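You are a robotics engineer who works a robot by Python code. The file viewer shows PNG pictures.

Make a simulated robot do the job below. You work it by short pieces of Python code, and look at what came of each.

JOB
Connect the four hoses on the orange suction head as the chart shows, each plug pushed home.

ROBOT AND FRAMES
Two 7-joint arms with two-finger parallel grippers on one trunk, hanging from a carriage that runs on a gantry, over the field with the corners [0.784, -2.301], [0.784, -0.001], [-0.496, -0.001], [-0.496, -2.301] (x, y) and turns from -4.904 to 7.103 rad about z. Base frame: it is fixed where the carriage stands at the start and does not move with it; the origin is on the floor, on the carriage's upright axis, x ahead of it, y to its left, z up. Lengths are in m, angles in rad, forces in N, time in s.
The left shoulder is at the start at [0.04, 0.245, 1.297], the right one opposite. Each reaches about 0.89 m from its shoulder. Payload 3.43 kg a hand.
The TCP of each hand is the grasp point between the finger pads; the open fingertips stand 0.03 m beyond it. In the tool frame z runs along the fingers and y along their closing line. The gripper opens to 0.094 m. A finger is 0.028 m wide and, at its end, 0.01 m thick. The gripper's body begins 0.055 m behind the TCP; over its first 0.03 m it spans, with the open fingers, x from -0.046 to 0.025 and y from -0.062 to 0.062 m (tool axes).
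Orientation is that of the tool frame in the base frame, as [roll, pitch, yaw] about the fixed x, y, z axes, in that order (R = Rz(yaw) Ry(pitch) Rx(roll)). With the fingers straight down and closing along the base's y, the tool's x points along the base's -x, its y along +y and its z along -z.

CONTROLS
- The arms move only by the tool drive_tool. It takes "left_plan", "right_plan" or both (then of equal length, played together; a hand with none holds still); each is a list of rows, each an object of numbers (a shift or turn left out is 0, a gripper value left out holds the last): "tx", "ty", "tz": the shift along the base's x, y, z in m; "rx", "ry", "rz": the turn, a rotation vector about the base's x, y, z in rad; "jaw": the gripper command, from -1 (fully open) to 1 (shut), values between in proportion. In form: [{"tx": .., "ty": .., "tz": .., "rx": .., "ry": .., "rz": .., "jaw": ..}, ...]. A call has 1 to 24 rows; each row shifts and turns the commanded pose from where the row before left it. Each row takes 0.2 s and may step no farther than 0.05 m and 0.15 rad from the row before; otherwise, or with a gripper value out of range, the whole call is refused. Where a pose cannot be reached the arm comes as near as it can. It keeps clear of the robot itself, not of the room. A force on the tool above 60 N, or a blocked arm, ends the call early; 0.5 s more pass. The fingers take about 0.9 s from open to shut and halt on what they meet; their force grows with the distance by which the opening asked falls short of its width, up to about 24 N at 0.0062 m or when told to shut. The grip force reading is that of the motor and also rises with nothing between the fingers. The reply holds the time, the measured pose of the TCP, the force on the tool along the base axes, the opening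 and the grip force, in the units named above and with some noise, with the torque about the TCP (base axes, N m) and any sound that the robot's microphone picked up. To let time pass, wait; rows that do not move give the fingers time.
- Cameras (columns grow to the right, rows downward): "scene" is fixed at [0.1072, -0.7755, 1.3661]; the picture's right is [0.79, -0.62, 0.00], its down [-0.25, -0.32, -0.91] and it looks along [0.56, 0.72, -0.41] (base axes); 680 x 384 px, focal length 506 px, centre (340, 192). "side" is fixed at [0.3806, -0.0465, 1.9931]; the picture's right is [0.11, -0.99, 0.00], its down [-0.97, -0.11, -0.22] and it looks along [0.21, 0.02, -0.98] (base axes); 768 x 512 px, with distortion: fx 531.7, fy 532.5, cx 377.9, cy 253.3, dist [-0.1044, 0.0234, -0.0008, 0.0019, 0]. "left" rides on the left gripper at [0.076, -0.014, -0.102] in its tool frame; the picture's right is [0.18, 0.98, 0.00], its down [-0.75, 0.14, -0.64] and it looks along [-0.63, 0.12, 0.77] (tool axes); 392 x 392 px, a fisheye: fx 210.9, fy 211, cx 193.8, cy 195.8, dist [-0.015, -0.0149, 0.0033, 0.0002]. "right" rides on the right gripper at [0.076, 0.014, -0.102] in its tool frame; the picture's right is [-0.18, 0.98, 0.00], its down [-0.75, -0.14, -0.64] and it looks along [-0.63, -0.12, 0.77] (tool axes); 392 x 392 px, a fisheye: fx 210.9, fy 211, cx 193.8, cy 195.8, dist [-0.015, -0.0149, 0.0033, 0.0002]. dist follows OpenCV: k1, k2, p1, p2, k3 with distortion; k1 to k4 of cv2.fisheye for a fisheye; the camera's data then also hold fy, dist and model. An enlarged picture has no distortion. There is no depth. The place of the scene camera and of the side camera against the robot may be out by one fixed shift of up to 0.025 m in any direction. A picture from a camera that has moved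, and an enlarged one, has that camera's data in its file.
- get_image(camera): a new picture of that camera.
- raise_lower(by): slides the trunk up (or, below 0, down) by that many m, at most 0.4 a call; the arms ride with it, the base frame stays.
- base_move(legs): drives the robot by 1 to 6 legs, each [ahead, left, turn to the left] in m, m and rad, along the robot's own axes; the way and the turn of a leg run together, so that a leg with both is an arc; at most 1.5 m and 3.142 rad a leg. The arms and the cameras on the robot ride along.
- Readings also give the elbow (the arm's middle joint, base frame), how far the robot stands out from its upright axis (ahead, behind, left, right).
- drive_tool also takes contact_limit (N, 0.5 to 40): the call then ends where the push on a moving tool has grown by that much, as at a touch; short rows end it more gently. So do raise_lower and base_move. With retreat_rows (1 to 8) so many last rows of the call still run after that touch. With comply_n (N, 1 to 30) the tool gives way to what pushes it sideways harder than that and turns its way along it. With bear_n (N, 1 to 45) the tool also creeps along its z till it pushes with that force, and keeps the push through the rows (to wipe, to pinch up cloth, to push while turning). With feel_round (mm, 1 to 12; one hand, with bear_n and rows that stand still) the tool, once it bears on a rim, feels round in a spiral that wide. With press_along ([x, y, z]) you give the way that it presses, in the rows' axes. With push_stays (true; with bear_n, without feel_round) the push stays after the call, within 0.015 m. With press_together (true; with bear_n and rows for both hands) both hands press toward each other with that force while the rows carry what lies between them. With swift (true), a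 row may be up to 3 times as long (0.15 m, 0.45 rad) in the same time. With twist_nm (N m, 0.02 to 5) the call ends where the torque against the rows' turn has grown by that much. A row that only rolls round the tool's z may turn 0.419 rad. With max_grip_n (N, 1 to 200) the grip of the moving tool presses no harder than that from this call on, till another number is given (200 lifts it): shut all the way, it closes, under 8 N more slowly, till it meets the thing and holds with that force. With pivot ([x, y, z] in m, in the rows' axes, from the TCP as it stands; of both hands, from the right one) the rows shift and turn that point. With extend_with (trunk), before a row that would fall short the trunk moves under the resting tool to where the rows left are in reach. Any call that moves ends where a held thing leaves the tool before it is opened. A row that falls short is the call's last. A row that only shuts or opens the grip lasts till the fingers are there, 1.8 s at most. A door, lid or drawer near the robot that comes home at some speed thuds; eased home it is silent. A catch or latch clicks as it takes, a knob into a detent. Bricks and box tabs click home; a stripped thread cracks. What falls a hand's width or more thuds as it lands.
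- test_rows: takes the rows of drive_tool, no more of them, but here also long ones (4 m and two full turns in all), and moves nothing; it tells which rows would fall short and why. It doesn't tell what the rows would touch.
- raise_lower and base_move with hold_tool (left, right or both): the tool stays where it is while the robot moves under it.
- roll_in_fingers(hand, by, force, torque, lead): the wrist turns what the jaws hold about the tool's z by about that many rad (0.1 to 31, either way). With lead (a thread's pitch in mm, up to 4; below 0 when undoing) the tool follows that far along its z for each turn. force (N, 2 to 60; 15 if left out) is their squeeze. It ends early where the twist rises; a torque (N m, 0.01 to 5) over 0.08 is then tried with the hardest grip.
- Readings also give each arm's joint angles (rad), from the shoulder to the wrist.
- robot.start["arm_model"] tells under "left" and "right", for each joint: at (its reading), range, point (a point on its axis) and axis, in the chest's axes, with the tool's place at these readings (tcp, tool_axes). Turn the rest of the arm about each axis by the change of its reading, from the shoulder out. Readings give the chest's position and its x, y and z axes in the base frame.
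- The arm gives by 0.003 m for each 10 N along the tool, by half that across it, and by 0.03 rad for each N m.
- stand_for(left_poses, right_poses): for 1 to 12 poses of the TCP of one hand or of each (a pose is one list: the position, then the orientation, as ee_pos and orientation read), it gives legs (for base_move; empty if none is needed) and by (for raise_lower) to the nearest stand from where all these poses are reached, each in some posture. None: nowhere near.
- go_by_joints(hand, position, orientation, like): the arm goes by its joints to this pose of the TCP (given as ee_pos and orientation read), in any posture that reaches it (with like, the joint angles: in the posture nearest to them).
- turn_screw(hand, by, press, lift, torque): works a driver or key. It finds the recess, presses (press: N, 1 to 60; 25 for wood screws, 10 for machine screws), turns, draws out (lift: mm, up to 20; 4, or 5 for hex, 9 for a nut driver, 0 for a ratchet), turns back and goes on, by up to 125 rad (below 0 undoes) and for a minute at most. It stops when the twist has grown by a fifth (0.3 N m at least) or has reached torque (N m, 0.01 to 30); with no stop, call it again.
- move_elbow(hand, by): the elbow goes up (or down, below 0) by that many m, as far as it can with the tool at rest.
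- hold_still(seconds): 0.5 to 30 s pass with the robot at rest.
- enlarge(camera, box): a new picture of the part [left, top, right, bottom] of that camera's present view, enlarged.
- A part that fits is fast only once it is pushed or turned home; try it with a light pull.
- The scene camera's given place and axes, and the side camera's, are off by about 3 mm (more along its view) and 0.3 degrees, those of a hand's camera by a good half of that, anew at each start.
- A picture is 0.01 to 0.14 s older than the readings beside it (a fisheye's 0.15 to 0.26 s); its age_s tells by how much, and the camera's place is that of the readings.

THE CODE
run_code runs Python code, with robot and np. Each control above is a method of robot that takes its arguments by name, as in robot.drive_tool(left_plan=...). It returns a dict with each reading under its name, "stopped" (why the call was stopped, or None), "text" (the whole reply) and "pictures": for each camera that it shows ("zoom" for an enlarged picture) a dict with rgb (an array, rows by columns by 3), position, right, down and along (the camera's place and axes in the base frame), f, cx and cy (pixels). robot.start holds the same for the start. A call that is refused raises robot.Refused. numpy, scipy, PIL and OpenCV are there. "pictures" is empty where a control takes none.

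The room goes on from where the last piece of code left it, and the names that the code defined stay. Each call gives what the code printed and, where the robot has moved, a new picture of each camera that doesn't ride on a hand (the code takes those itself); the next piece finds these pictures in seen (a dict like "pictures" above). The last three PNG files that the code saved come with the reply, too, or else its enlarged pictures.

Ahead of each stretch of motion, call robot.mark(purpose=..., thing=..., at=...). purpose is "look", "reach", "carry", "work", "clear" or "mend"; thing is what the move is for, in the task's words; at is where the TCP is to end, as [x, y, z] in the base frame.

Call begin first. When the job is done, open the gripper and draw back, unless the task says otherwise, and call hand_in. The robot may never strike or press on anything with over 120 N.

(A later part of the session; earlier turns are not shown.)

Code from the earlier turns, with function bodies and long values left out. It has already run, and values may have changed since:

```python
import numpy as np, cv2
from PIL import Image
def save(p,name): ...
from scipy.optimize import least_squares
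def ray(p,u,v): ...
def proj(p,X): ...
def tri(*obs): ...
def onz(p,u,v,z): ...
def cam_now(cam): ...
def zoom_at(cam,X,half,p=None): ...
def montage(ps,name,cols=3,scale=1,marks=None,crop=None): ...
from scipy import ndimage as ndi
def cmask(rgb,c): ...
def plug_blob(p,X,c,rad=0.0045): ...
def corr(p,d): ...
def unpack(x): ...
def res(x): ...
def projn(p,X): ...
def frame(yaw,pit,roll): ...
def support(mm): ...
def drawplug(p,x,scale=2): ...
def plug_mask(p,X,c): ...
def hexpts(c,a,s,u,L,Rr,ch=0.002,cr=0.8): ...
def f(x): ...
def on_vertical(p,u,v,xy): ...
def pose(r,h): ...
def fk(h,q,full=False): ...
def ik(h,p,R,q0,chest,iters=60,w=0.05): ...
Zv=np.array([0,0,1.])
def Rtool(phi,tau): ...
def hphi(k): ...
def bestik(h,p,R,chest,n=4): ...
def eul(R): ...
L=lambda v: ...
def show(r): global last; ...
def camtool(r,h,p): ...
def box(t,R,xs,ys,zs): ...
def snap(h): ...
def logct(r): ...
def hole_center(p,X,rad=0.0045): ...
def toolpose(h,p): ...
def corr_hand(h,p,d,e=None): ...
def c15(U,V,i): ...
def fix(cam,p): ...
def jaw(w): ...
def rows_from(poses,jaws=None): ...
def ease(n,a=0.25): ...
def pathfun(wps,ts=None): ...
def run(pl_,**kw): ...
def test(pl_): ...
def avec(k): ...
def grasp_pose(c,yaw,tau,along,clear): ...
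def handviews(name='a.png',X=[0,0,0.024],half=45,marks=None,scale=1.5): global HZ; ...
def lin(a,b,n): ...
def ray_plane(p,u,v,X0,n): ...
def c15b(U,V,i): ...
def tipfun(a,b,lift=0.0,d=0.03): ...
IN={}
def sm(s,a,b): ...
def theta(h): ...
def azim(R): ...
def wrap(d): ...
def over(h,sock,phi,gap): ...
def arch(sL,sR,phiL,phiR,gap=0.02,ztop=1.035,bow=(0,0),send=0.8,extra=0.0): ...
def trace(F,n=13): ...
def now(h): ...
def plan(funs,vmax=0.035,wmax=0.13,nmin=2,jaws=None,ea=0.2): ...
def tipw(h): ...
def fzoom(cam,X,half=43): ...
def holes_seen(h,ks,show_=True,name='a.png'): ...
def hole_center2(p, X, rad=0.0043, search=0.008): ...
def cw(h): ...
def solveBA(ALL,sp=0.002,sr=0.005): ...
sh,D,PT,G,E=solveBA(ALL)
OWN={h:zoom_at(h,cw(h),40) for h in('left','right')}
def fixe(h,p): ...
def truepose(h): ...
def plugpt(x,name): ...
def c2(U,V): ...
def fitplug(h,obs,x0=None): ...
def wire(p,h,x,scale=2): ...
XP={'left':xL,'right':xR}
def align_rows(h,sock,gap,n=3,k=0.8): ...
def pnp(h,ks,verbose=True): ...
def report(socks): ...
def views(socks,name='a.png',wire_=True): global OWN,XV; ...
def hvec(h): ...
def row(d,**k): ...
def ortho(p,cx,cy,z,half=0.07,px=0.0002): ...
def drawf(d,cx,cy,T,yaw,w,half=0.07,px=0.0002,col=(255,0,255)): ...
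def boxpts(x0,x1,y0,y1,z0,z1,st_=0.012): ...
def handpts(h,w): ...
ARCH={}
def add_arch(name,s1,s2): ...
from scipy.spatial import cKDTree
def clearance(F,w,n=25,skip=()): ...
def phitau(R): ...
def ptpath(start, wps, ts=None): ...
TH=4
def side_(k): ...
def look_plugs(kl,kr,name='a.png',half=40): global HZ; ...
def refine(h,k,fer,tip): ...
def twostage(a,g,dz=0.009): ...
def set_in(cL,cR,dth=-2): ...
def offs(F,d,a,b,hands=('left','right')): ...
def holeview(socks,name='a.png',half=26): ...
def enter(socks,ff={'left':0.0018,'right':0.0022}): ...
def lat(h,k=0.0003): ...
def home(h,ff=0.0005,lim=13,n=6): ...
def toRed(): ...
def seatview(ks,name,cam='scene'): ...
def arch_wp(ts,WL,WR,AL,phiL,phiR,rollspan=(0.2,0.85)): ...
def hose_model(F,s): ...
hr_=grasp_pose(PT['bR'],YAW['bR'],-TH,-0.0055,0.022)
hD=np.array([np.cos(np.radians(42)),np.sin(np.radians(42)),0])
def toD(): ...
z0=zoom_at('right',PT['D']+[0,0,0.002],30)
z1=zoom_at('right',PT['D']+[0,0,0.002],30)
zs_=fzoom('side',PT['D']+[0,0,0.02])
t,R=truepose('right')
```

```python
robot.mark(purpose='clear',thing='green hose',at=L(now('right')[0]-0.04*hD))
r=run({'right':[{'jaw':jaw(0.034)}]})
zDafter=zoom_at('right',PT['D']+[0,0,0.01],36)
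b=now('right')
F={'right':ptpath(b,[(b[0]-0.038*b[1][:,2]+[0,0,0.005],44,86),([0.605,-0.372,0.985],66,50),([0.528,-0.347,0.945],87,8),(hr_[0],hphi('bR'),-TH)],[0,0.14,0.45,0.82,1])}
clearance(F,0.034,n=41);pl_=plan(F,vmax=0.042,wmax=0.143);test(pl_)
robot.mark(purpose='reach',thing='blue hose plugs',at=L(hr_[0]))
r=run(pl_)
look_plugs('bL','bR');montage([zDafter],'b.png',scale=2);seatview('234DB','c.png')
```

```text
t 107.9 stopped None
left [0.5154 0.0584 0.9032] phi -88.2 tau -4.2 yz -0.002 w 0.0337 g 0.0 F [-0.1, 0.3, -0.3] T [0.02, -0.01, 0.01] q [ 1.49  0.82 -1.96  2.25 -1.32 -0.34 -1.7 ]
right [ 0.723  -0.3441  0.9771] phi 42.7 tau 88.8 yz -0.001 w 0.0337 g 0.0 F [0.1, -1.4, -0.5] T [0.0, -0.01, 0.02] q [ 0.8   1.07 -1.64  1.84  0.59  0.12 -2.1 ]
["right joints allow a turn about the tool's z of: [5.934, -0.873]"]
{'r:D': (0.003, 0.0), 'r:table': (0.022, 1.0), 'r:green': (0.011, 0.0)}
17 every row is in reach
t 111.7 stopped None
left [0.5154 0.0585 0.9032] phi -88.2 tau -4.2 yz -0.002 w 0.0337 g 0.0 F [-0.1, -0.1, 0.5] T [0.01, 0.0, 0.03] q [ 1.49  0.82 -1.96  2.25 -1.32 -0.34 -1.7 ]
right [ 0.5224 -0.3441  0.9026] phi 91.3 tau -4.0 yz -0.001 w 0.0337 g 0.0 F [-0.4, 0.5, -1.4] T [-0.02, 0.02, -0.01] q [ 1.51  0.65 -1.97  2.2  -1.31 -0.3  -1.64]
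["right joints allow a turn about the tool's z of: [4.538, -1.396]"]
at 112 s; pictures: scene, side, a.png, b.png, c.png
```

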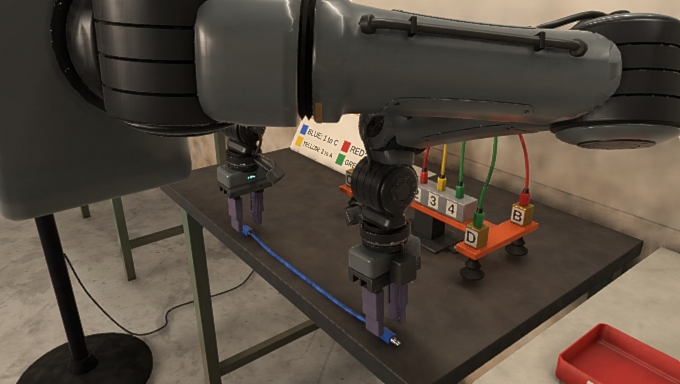

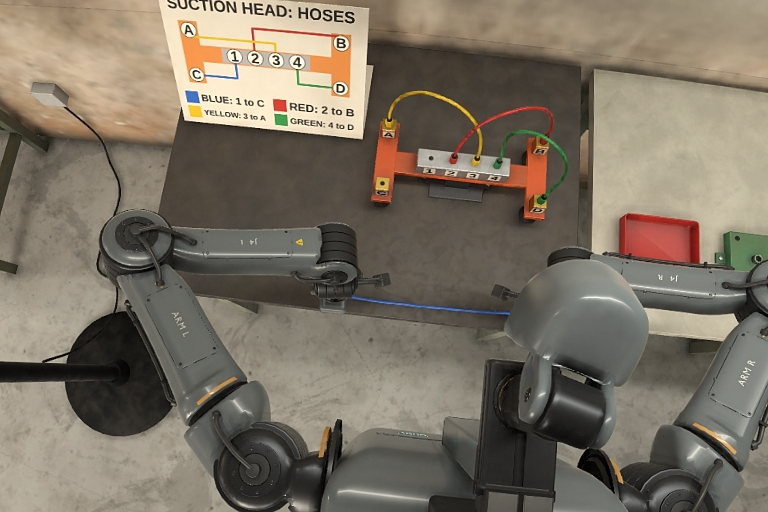

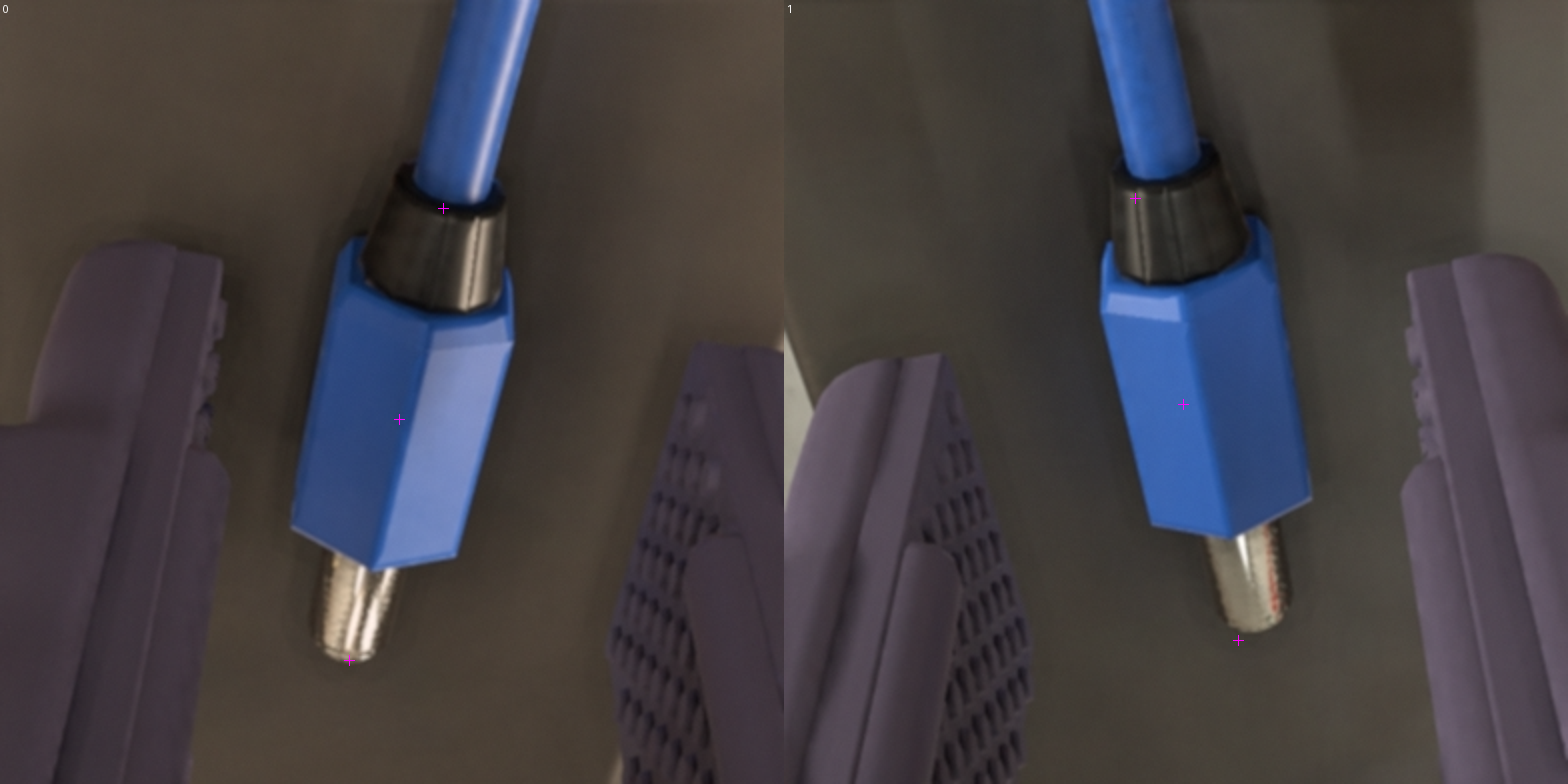

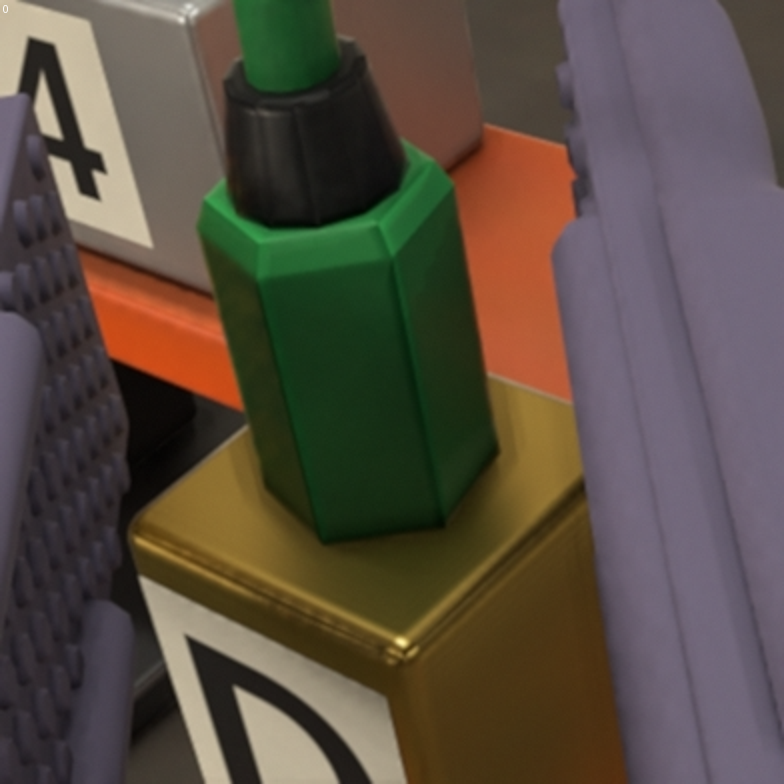

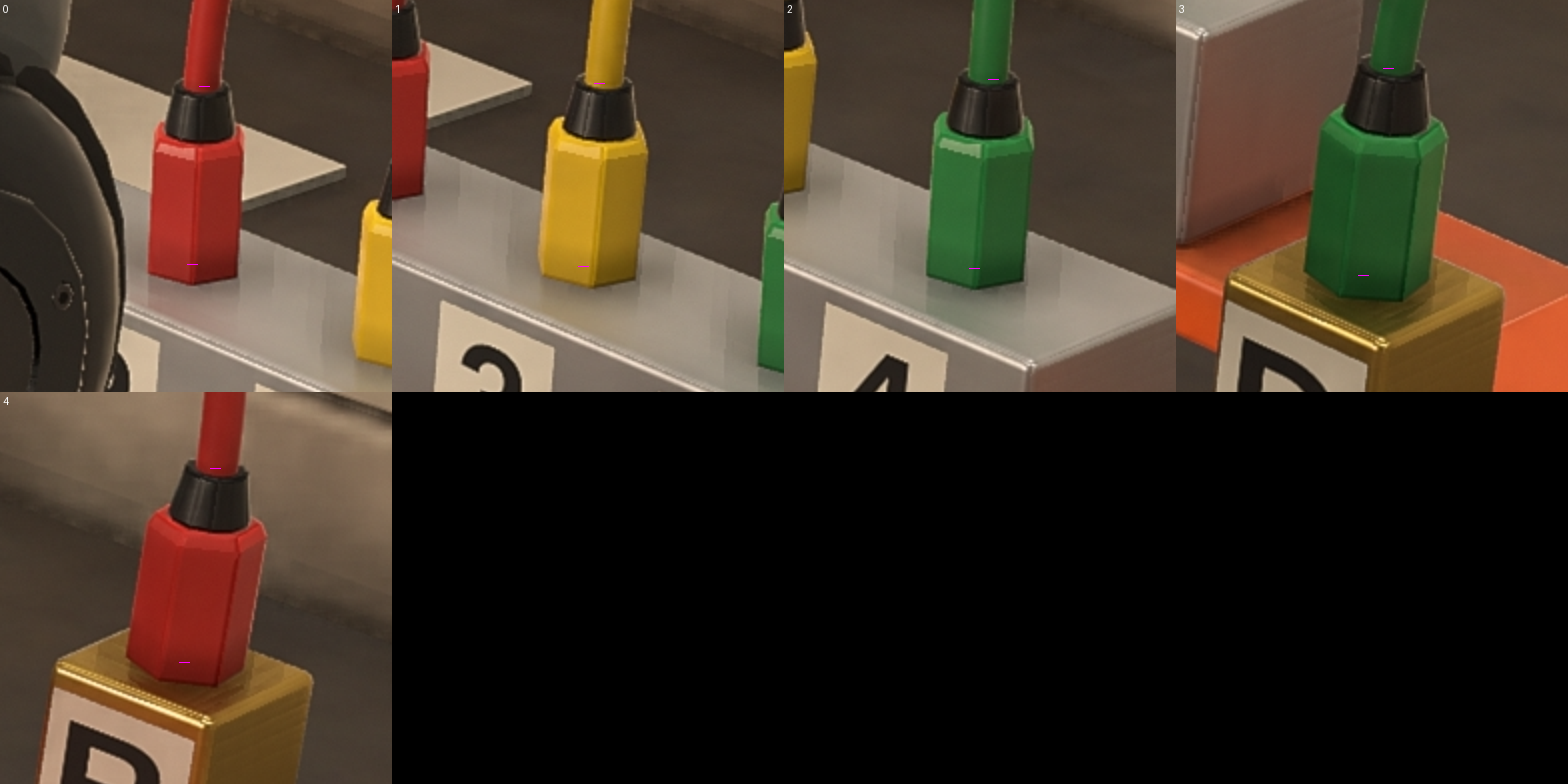

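```python
cL,yL_=refine('left','bL',(452,186),(349,637));cR,yR_=refine('right','bR',(1163,160),(1253,605))
a,b=now('left'),now('right')
l1=grasp_pose(cL,yL_,-TH,-0.0056,-0.001);r1=grasp_pose(cR,yR_,-TH,-0.0060,-0.001)
r=run({'left':twostage(a,l1),'right':twostage(b,r1)},contact_limit=3)
print(now('left')[0]-l1[0],now('right')[0]-r1[0])
if max(now('left')[0][2],now('right')[0][2])<0.8826:
    r=run({'left':[{'jaw':1.0}],'right':[{'jaw':1.0}]})
handviews(half=45,scale=2,marks=[cL,cR])
set_in(cL,cR,dth=-0.5)
def blueF(pL=-14,pR=20):
    return offs(arch('C','1',pL,pR,gap=0.011,ztop=1.025,bow=(-0.02,0)),[-0.022,0.004,0],0.5,1.0)
F=blueF();clearance(F,0.016,n=41);trace(F,9);test(plan(F,vmax=0.044,wmax=0.146,ea=0.16))
for s in np.linspace(0.5,1,6):
    P,d,dm=hose_model(F,s);print(round(s,2),'chord %.3f'%d,{k:round(float(cKDTree(A).query(P)[0].min()),3) for k,A in ARCH.items()})
```

```text
bL [0.5173 0.0648 0.8577] [ 0.0001 -0.0021 -0.0003] 90.7 0.0458
bR [ 0.5231 -0.3475  0.8577] [ 0.0023  0.0027 -0.0012] -89.5 0.0456
t 114.0 stopped stopped in row 8 (left hand): the force on the tool changed by as much as was asked; the commanded pose now lies on the row's line, as far along as the tool got
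left [0.5175 0.0565 0.8799] phi -89.2 tau -4.1 yz 0.001 w 0.0337 g 0.0 F [-1.2, -0.6, 0.8] T [0.0, 0.02, 0.0] q [ 1.48  0.78 -2.03  2.19 -1.24 -0.37 -1.74]
right [ 0.5224 -0.3392  0.8811] phi 90.4 tau -3.8 yz -0.001 w 0.0337 g 0.1 F [-0.2, 1.0, 0.1] T [0.02, 0.0, -0.02] q [ 1.5   0.61 -2.05  2.15 -1.23 -0.33 -1.64]
["left joints allow a turn about the tool's z of: [1.222, -4.712]", "right joints allow a turn about the tool's z of: [4.712, -1.396]", "stopped in row 8 (left hand): the force on the tool changed by as much as was asked; the commanded pose now lies on the row's line, as far along as the tool got"]
[ 0.0002 -0.0003  0.001 ] [-0.0014  0.0001  0.0023]
t 114.8 stopped None
left [0.5174 0.0565 0.8799] phi -89.2 tau -4.1 yz 0.001 w 0.0156 g 24.3 F [0.7, -0.1, 0.1] T [0.02, 0.02, 0.03] q [ 1.48  0.78 -2.03  2.19 -1.24 -0.37 -1.74]
right [ 0.5224 -0.3392  0.8811] phi 90.4 tau -3.8 yz -0.001 w 0.0156 g 23.6 F [-0.5, -0.4, 0.9] T [-0.03, 0.0, 0.01] q [ 1.5   0.61 -2.05  2.15 -1.23 -0.33 -1.64]
["left joints allow a turn about the tool's z of: [1.222, -4.712]", "right joints allow a turn about the tool's z of: [4.712, -1.396]"]
{'left': {'c': array([-0.0063,  0.    ,  0.0235]), 'a': array([-0.998 ,  0.    ,  0.0628])}, 'right': {'c': array([-0.0065,  0.    ,  0.0247]), 'a': array([-0.9983,  0.    ,  0.059 ])}}
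{'l:table': (0.0, 0.0), 'r:table': (0.001, 0.0), 'r:red': (0.016, 1.0)}
left 0.0 [0.517 0.065 0.858] a [-0.01  1.    0.01] wr [0.52 0.04 1.07] [ 1.46  0.79 -2.02  2.19 -1.25 -0.37 -1.76] 0.0 0.22 [0.5  0.3  1.26]
left 0.12 [0.517 0.061 0.913] a [-0.01  0.99 -0.1 ] wr [0.52 0.06 1.13] [ 1.57  0.93 -1.95  2.32 -1.25 -0.25 -1.79] 0.0 0.2 [0.47 0.33 1.29]
left 0.25 [0.514 0.053 0.963] a [-0.01  0.91 -0.42] wr [0.51 0.13 1.16] [ 1.52  1.28 -1.78  2.4  -1.07 -0.03 -2.06] 0.0 0.11 [0.37 0.39 1.29]
left 0.38 [0.525 0.039 1.   ] a [-0.03  0.64 -0.77] wr [0.49 0.19 1.15] [ 1.33  1.58 -1.7   2.39 -0.63  0.2  -2.28] 0.0 0.12 [0.27 0.42 1.29]
left 0.5 [0.561 0.024 1.021] a [-0.05  0.28 -0.96] wr [0.46 0.2  1.1 ] [ 1.04  1.63 -1.8   2.38  0.08  0.21 -2.29] 0.0 0.14 [0.25 0.42 1.29]
left 0.62 [0.618 0.003 1.025] a [-0.01  0.03 -1.  ] wr [0.45 0.13 1.05] [ 0.76  1.34 -1.81  2.33  0.73 -0.08 -2.36] 0.0 0.18 [0.31 0.4  1.22]
left 0.75 [ 0.68  -0.004  1.025] a [-0.  0. -1.] wr [0.48 0.07 1.04] [ 0.63  1.06 -1.65  2.25  1.   -0.42 -2.54] 0.0 0.26 [0.35 0.36 1.14]
left 0.88 [ 0.728 -0.01   1.012] a [-0.  0. -1.] wr [0.52 0.04 1.03] [ 0.62  0.92 -1.55  2.1   1.   -0.51 -2.53] 0.0 0.41 [0.37 0.33 1.11]
left 1.0 [ 0.739 -0.012  0.998] a [-0.  0. -1.] wr [0.53 0.04 1.02] [ 0.6   0.89 -1.52  2.04  0.97 -0.48 -2.5 ] 0.0 0.47 [0.38 0.32 1.1 ]
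right 0.0 [ 0.522 -0.348  0.858] a [ 0.01 -1.    0.01] wr [ 0.52 -0.33  1.07] [ 1.5   0.6  -2.05  2.15 -1.23 -0.33 -1.63] 0.0 0.24 [ 0.53 -0.58  1.26]
right 0.12 [ 0.522 -0.343  0.913] a [ 0.01 -0.99 -0.1 ] wr [ 0.52 -0.35  1.13] [ 1.6   0.73 -1.98  2.28 -1.22 -0.22 -1.65] 0.0 0.23 [ 0.51 -0.62  1.3 ]
right 0.25 [ 0.518 -0.336  0.963] a [ 0.01 -0.91 -0.42] wr [ 0.51 -0.41  1.16] [ 1.55  1.11 -1.81  2.41 -1.03 -0.11 -1.91] 0.0 0.1 [ 0.42 -0.7   1.29]
right 0.38 [ 0.539 -0.305  1.   ] a [ 0.03 -0.64 -0.77] wr [ 0.48 -0.45  1.14] [ 1.26  1.42 -1.72  2.49 -0.46 -0.14 -2.24] 0.0 0.03 [ 0.32 -0.74  1.27]
right 0.5 [ 0.614 -0.248  1.021] a [ 0.05 -0.28 -0.96] wr [ 0.49 -0.41  1.08] [ 0.93  1.22 -1.73  2.35  0.29 -0.21 -2.43] 0.0 0.17 [ 0.35 -0.72  1.21]
right 0.62 [ 0.692 -0.175  1.025] a [ 0.01 -0.03 -1.  ] wr [ 0.52 -0.3   1.05] [ 0.77  0.78 -1.65  2.11  0.72 -0.44 -2.49] 0.0 0.4 [ 0.42 -0.63  1.11]
right 0.75 [ 0.754 -0.122  1.025] a [-0.  0. -1.] wr [ 0.56 -0.21  1.04] [ 0.79  0.44 -1.63  1.85  0.93 -0.65 -2.58] 0.0 0.42 [ 0.47 -0.53  1.07]
right 0.88 [ 0.793 -0.102  1.012] a [ 0. -0. -1.] wr [ 0.59 -0.18  1.03] [ 0.85  0.32 -1.66  1.66  0.94 -0.69 -2.48] 0.0 0.52 [ 0.49 -0.49  1.08]
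right 1.0 [ 0.804 -0.104  0.998] a [ 0. -0. -1.] wr [ 0.6  -0.18  1.02] [ 0.87  0.32 -1.7   1.59  0.92 -0.67 -2.41] 0.0 0.55 [ 0.49 -0.49  1.08]
22 every row is in reach
0.5 chord 0.266 {'yellow': 0.199, 'green': 0.154, 'red': 0.209}
0.6 chord 0.206 {'yellow': 0.128, 'green': 0.137, 'red': 0.133}
0.7 chord 0.157 {'yellow': 0.089, 'green': 0.123, 'red': 0.077}
0.8 chord 0.124 {'yellow': 0.057, 'green': 0.131, 'red': 0.055}
0.9 chord 0.113 {'yellow': 0.036, 'green': 0.132, 'red': 0.049}
1.0 chord 0.113 {'yellow': 0.03, 'green': 0.13, 'red': 0.047}
at 115 s; pictures: scene, side, a.png
```

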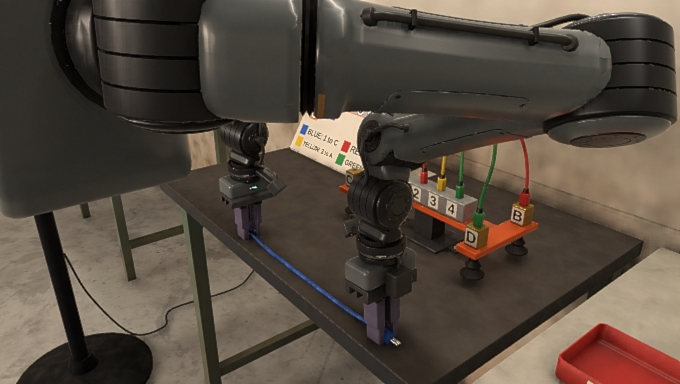

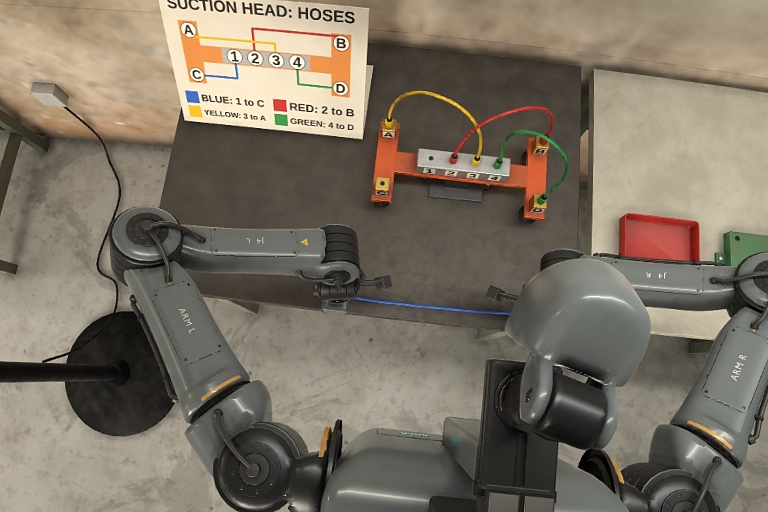

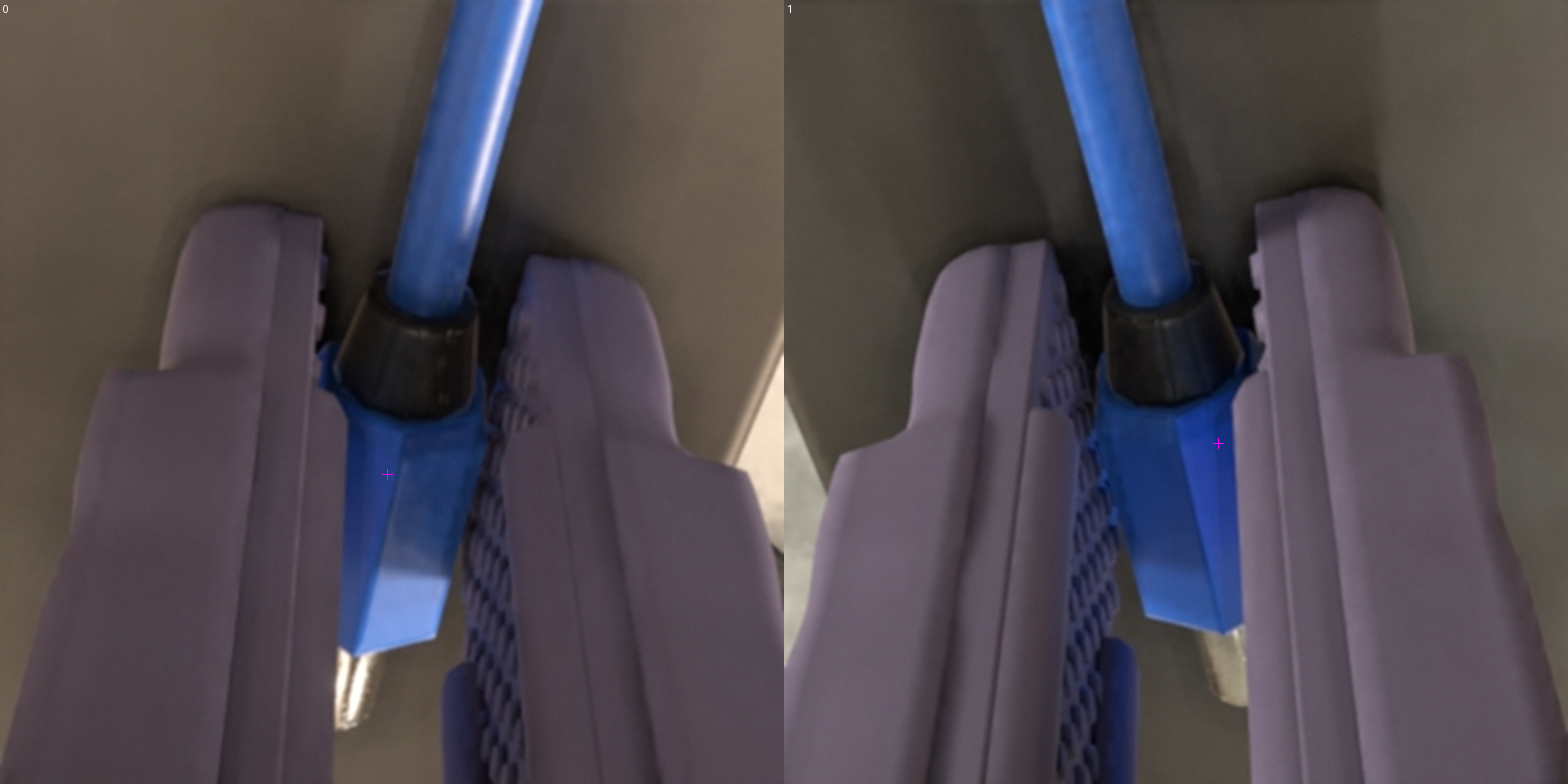

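```python
IN['left']['c']=np.array([-0.0081,0,0.0245]);IN['right']['c']=np.array([-0.0087,0,0.0249])
F=offs(offs(arch('C','1',-14,20,gap=0.009,ztop=1.025),[0.055,0,0],0.0,0.7),[-0.03,0.004,0],0.5,1.0)
clearance(F,0.016,n=41);trace(F,9);pl_=plan(F,vmax=0.044,wmax=0.146,ea=0.16);test(pl_)
```

```text
{'l:table': (0.0, 0.0), 'r:table': (0.001, 0.0), 'r:red': (0.016, 1.0)}
left 0.0 [0.517 0.067 0.857] a [-0.01  1.    0.01] wr [0.52 0.04 1.07] [ 1.46  0.79 -2.02  2.19 -1.25 -0.37 -1.76] 0.0 0.22 [0.5  0.3  1.26]
left 0.12 [0.533 0.062 0.913] a [-0.01  0.99 -0.1 ] wr [0.53 0.06 1.13] [ 1.58  0.91 -1.94  2.27 -1.24 -0.22 -1.82] 0.0 0.22 [0.47 0.33 1.29]
left 0.25 [0.562 0.055 0.962] a [-0.01  0.91 -0.42] wr [0.56 0.13 1.16] [ 1.55  1.19 -1.78  2.25 -1.07  0.03 -2.1 ] 0.0 0.27 [0.39 0.38 1.29]
left 0.38 [0.593 0.041 1.   ] a [-0.03  0.64 -0.77] wr [0.56 0.19 1.15] [ 1.37  1.42 -1.67  2.2  -0.67  0.27 -2.25] 0.0 0.31 [0.32 0.41 1.28]
left 0.5 [0.614 0.025 1.021] a [-0.05  0.28 -0.96] wr [0.51 0.2  1.1 ] [ 1.06  1.52 -1.7   2.25  0.03  0.22 -2.2 ] 0.0 0.26 [0.28 0.42 1.27]
left 0.62 [0.635 0.004 1.025] a [-0.01  0.03 -1.  ] wr [0.47 0.13 1.05] [ 0.75  1.33 -1.74  2.3   0.68 -0.09 -2.32] 0.0 0.21 [0.31 0.4  1.21]
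left 0.75 [ 0.677 -0.004  1.025] a [-0.  0. -1.] wr [0.48 0.07 1.05] [ 0.6   1.07 -1.62  2.26  1.   -0.41 -2.55] 0.0 0.25 [0.35 0.36 1.14]
left 0.88 [ 0.724 -0.01   1.011] a [-0.  0. -1.] wr [0.52 0.04 1.03] [ 0.59  0.92 -1.52  2.12  1.   -0.5  -2.55] 0.0 0.4 [0.37 0.33 1.11]
left 1.0 [ 0.739 -0.012  0.996] a [-0.  0. -1.] wr [0.53 0.04 1.02] [ 0.58  0.89 -1.5   2.04  0.96 -0.48 -2.51] 0.0 0.47 [0.37 0.32 1.1 ]
right 0.0 [ 0.522 -0.35   0.858] a [ 0.01 -1.    0.01] wr [ 0.52 -0.33  1.07] [ 1.5   0.6  -2.05  2.15 -1.23 -0.33 -1.63] 0.0 0.24 [ 0.53 -0.58  1.26]
right 0.12 [ 0.537 -0.346  0.913] a [ 0.01 -0.99 -0.1 ] wr [ 0.54 -0.35  1.13] [ 1.61  0.73 -1.97  2.24 -1.21 -0.2  -1.69] 0.0 0.25 [ 0.51 -0.62  1.3 ]
right 0.25 [ 0.566 -0.338  0.963] a [ 0.01 -0.91 -0.42] wr [ 0.56 -0.41  1.17] [ 1.57  1.04 -1.8   2.26 -1.03 -0.03 -1.97] 0.0 0.26 [ 0.44 -0.69  1.29]
right 0.38 [ 0.607 -0.307  1.   ] a [ 0.03 -0.64 -0.77] wr [ 0.54 -0.45  1.15] [ 1.32  1.29 -1.68  2.3  -0.51 -0.04 -2.19] 0.0 0.21 [ 0.36 -0.73  1.26]
right 0.5 [ 0.667 -0.25   1.021] a [ 0.05 -0.28 -0.96] wr [ 0.54 -0.41  1.08] [ 0.99  1.15 -1.66  2.21  0.2  -0.16 -2.31] 0.0 0.3 [ 0.38 -0.71  1.21]
right 0.62 [ 0.709 -0.176  1.025] a [ 0.01 -0.03 -1.  ] wr [ 0.54 -0.3   1.05] [ 0.79  0.77 -1.63  2.08  0.67 -0.44 -2.43] 0.0 0.44 [ 0.43 -0.63  1.11]
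right 0.75 [ 0.751 -0.122  1.025] a [-0.  0. -1.] wr [ 0.55 -0.21  1.05] [ 0.79  0.45 -1.63  1.87  0.94 -0.66 -2.59] 0.0 0.41 [ 0.47 -0.53  1.07]
right 0.88 [ 0.789 -0.102  1.011] a [ 0. -0. -1.] wr [ 0.59 -0.18  1.03] [ 0.84  0.33 -1.66  1.67  0.95 -0.69 -2.5 ] 0.0 0.5 [ 0.49 -0.49  1.08]
right 1.0 [ 0.804 -0.104  0.996] a [ 0. -0. -1.] wr [ 0.6  -0.18  1.02] [ 0.87  0.32 -1.69  1.59  0.92 -0.67 -2.41] 0.0 0.55 [ 0.49 -0.49  1.08]
22 every row is in reach
at 115 s; pictures: scene, side
```

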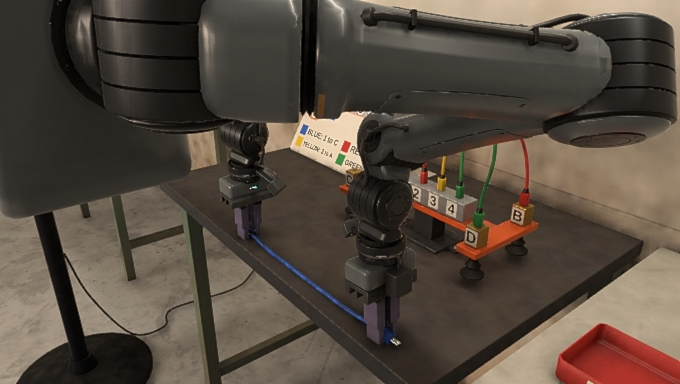

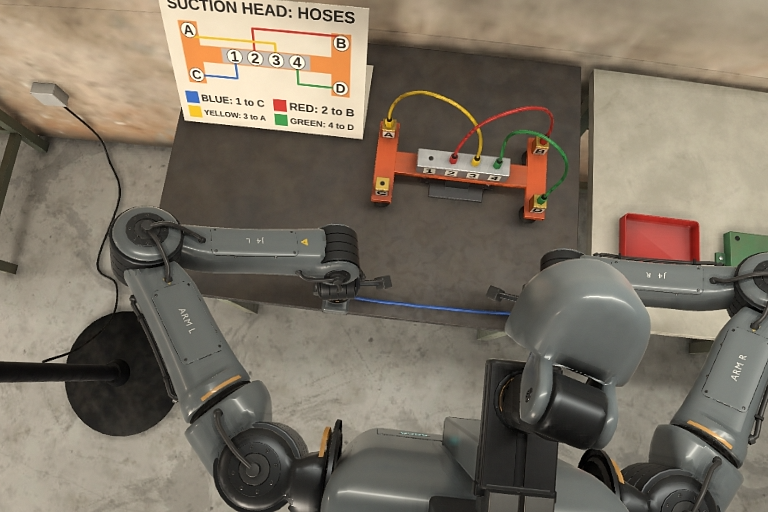

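```python
robot.mark(purpose='carry',thing='blue hose to sockets C and 1',at=L(F['left'](1)[0]))
r=run(pl_)
for h in XP: XP[h]=np.r_[IN[h]['c'],np.radians(3.6),0,np.radians(30)]
EC={'left':np.array([-0.002,0.002,-0.003,0,0,0]),'right':np.array([-0.001,-0.002,-0.001,0,0,0])}
for i in range(2): pnp('left','1');pnp('right','C')
report({'left':'C','right':'1'});views({'left':'C','right':'1'})
holeview({'left':'C','right':'1'},'c.png')
montage([fixe(h,cam_now(h)) for h in('left','right')],'b.png',scale=2,marks=[PT[k] for k in 'AC1234BD'])
```

```text
t 119.7 stopped None
left [ 0.7139 -0.005   1.0072] phi -14.0 tau 86.6 yz 0.001 w 0.0156 g 23.8 F [-0.6, 0.5, -0.7] T [0.0, 0.01, 0.0] q [ 0.9   0.87 -1.91  2.03  1.16 -0.56 -2.43]
right [ 0.7828 -0.1128  1.0065] phi 20.1 tau 86.6 yz -0.000 w 0.0156 g 24.1 F [0.5, -0.6, 0.3] T [-0.01, 0.02, -0.03] q [ 0.85  0.32 -1.66  1.6   0.9  -0.66 -2.43]
["left joints allow a turn about the tool's z of: [0.524, -5.585]", "right joints allow a turn about the tool's z of: [4.189, -1.396]"]
left ['1'] corr [-0.0026 -0.0002 -0.0021 -0.0013 -0.0003 -0.0015] res [ 0.1 -0. ]
right [] corr [-0.001 -0.002 -0.001  0.     0.     0.   ] res []
left ['1'] corr [-0.0027 -0.0006 -0.0019 -0.0003 -0.0001 -0.0003] res [ 0. -0.]
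right [] corr [-0.001 -0.002 -0.001  0.     0.     0.   ] res []
left tip-socket [-0.0025  0.0009  0.0082] axis [ 0.0037 -0.0006 -1.    ]
right tip-socket [-0.0006 -0.0009  0.0069] axis [ 0.0033  0.0003 -1.    ]
at 120 s; pictures: scene, side, a.png, c.png, b.png
```

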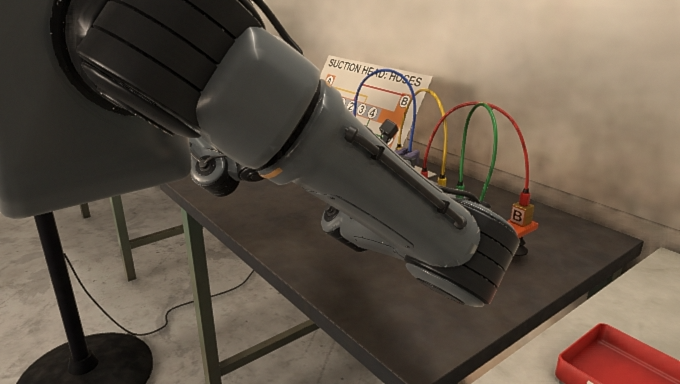

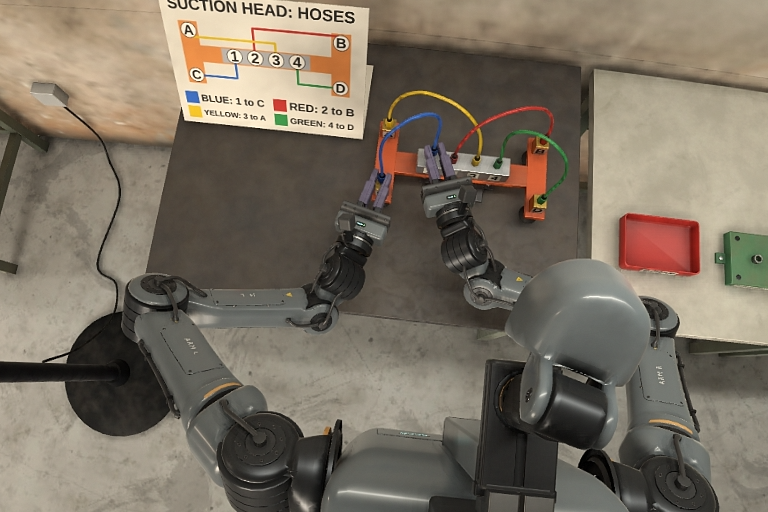

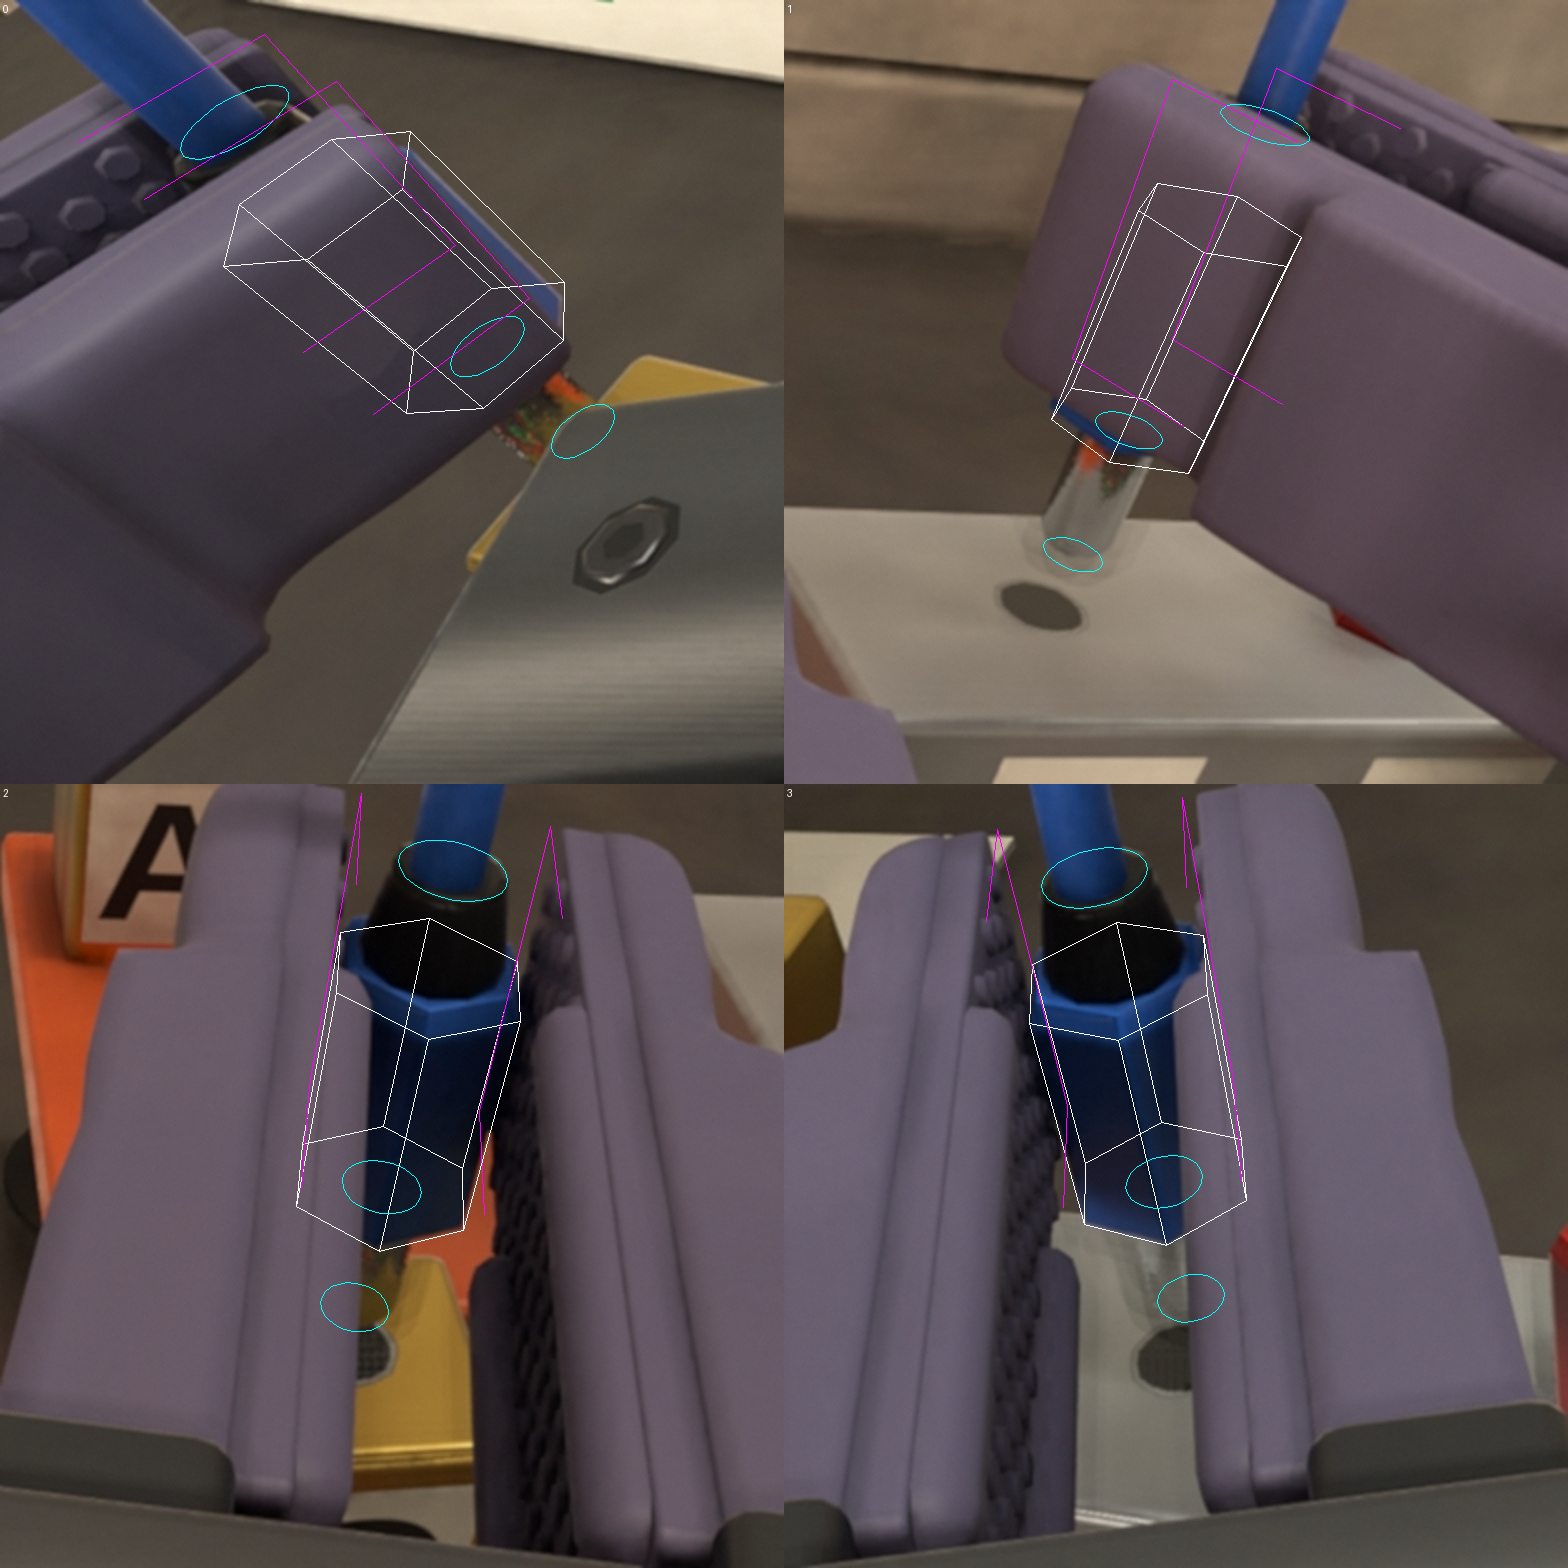

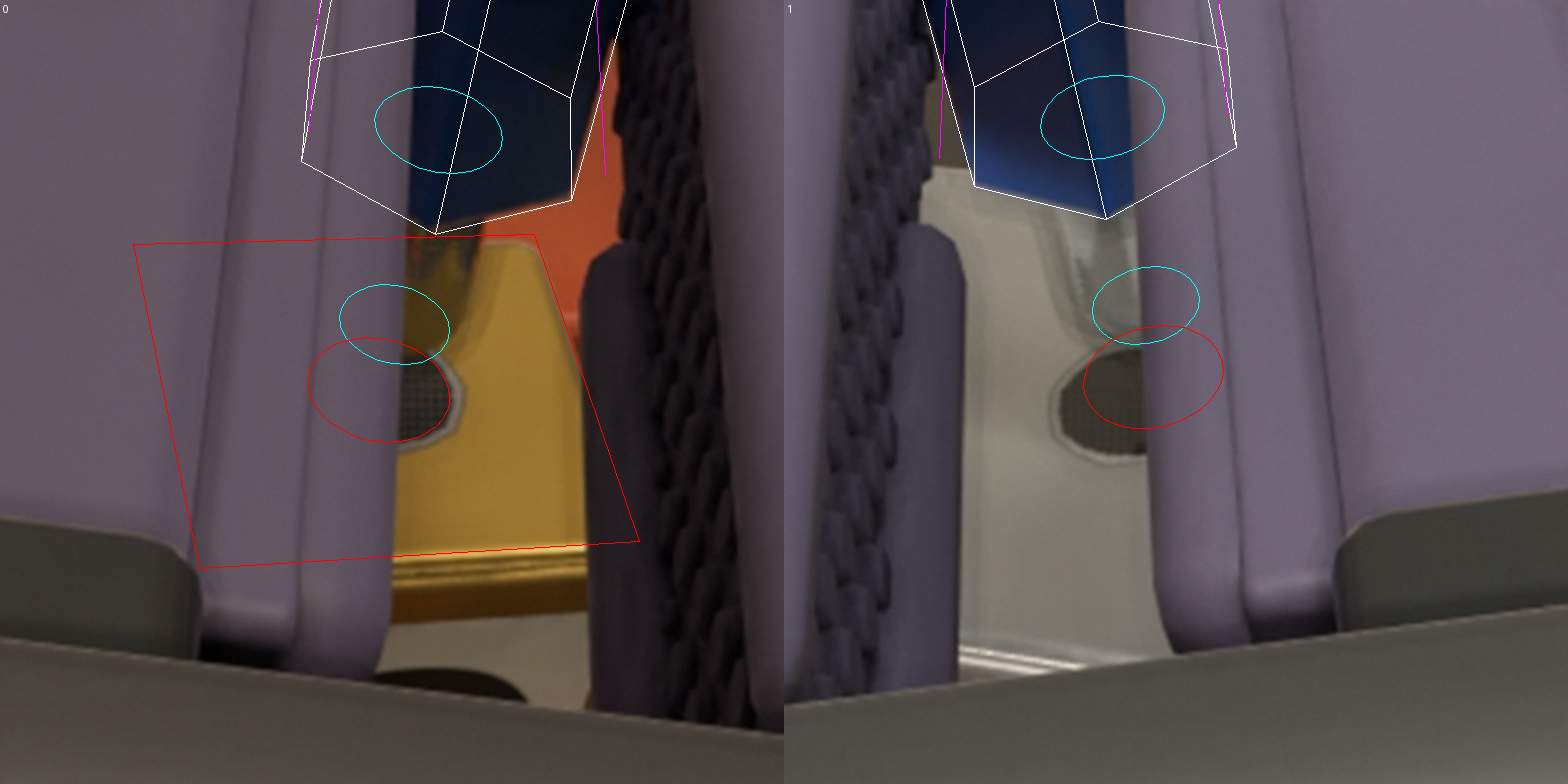

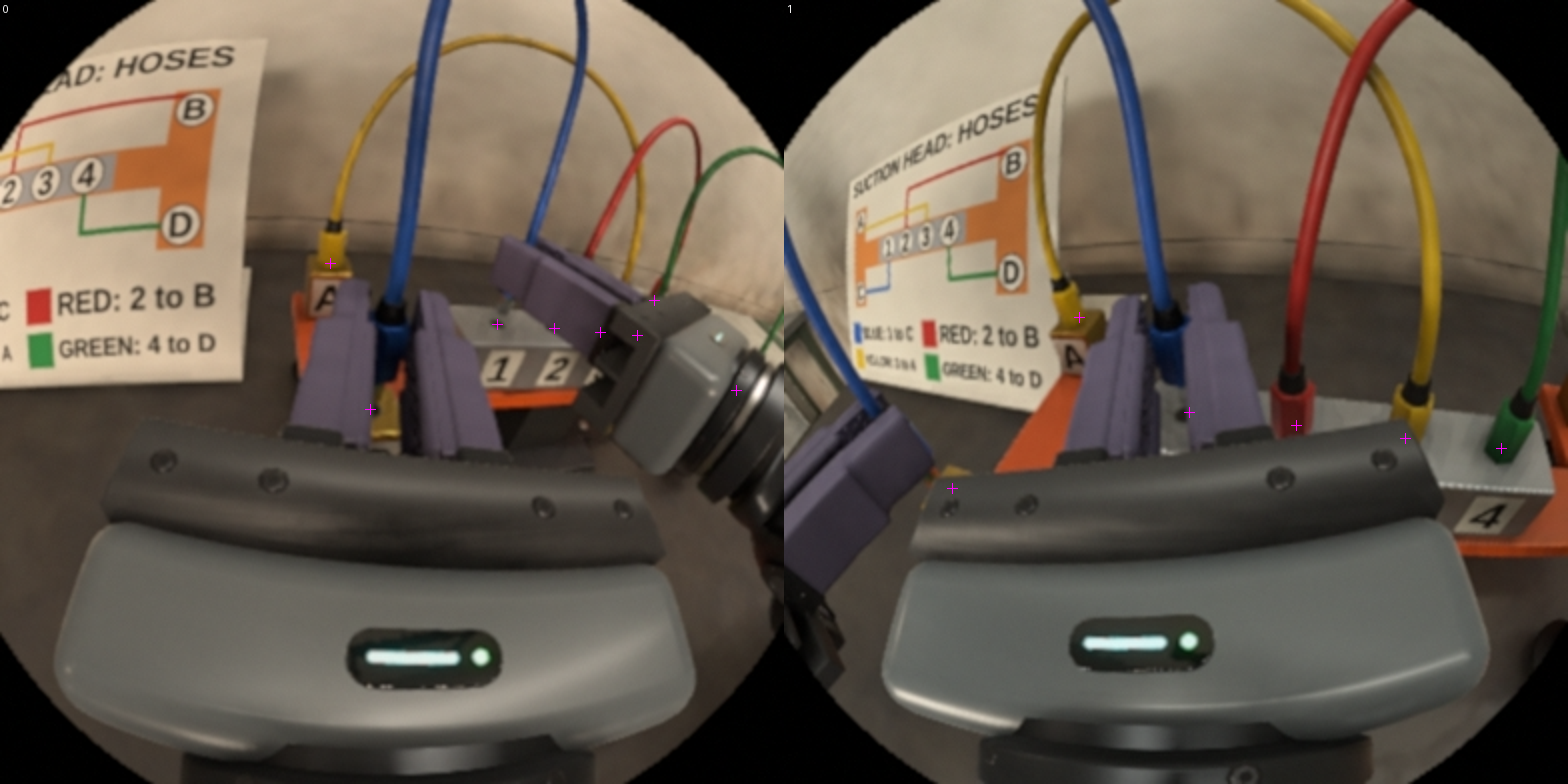

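```python
def own_hole_pic(h,s,half=26):
    t,R=truepose(h);tip=t+R@plugpt(XP[h],'tip');return zoom_at(h,(PT[s]+tip)/2,half)
def refit(h,obs):
    p=cam_now(h);t,R=toolpose(h,p);d0=np.r_[R@D[h][:3],R@D[h][3:]];e0=EC[h].copy()
    def f(e):
        r=list((e-e0)[:3]/0.003)+list(e[3:]/0.004)
        for z,X,c,sg in obs: r+=list((projn(corr(z,d0+e),X)[0]-np.array(c))/sg)
        return np.array(r)
    s=least_squares(f,e0,x_scale=0.001);EC[h]=s.x;print(h,s.x,f(s.x)[6:].round(1))
def plug_lm(h,k,c):
    X=PT[k]+[0,0,0.0117];z=zoom_at(h,X,30);mm=plug_mask(fixe(h,z),X,c);return z,X,np.array(ndi.center_of_mass(mm))[::-1],2.0,mm
hC,h1=own_hole_pic('left','C'),own_hole_pic('right','1')
z1L=zoom_at('left',PT['1'],30);c1=hole_center2(fixe('left',z1L),PT['1'])
lmR=plug_lm('right','4','g')
zA={h:zoom_at(h,PT['A']+[0,0,0.02],24) for h in('left','right')};z2=zoom_at('right',PT['2']+[0,0,0.025],24);z3_=zoom_at('right',PT['3']+[0,0,0.025],24)
montage([fixe('left',zA['left']),fixe('right',zA['right']),fixe('right',z2),fixe('right',z3_)],'a.png',scale=2,cols=2,marks=[PT[k]+[0,0,0.0315] for k in 'A23'])
t,R=truepose('left');t2,R2=truepose('right')
montage([wire(fzoom('side',PT['C']+[0,0,0.02]),'left',XP['left']),wire(fzoom('side',PT['1']+[0,0,0.02]),'right',XP['right'])],'b.png',cols=1)
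im=Image.open('b.png');M=Image.new('RGB',(1200,600));M.paste(im.crop((618,362,918,662)).resize((600,600),Image.BICUBIC),(0,0));M.paste(im.crop((618,1024+362,918,1024+662)).resize((600,600),Image.BICUBIC),(600,0));M.save('b.png')
```

```text
at 120 s; pictures: a.png, b.png
```

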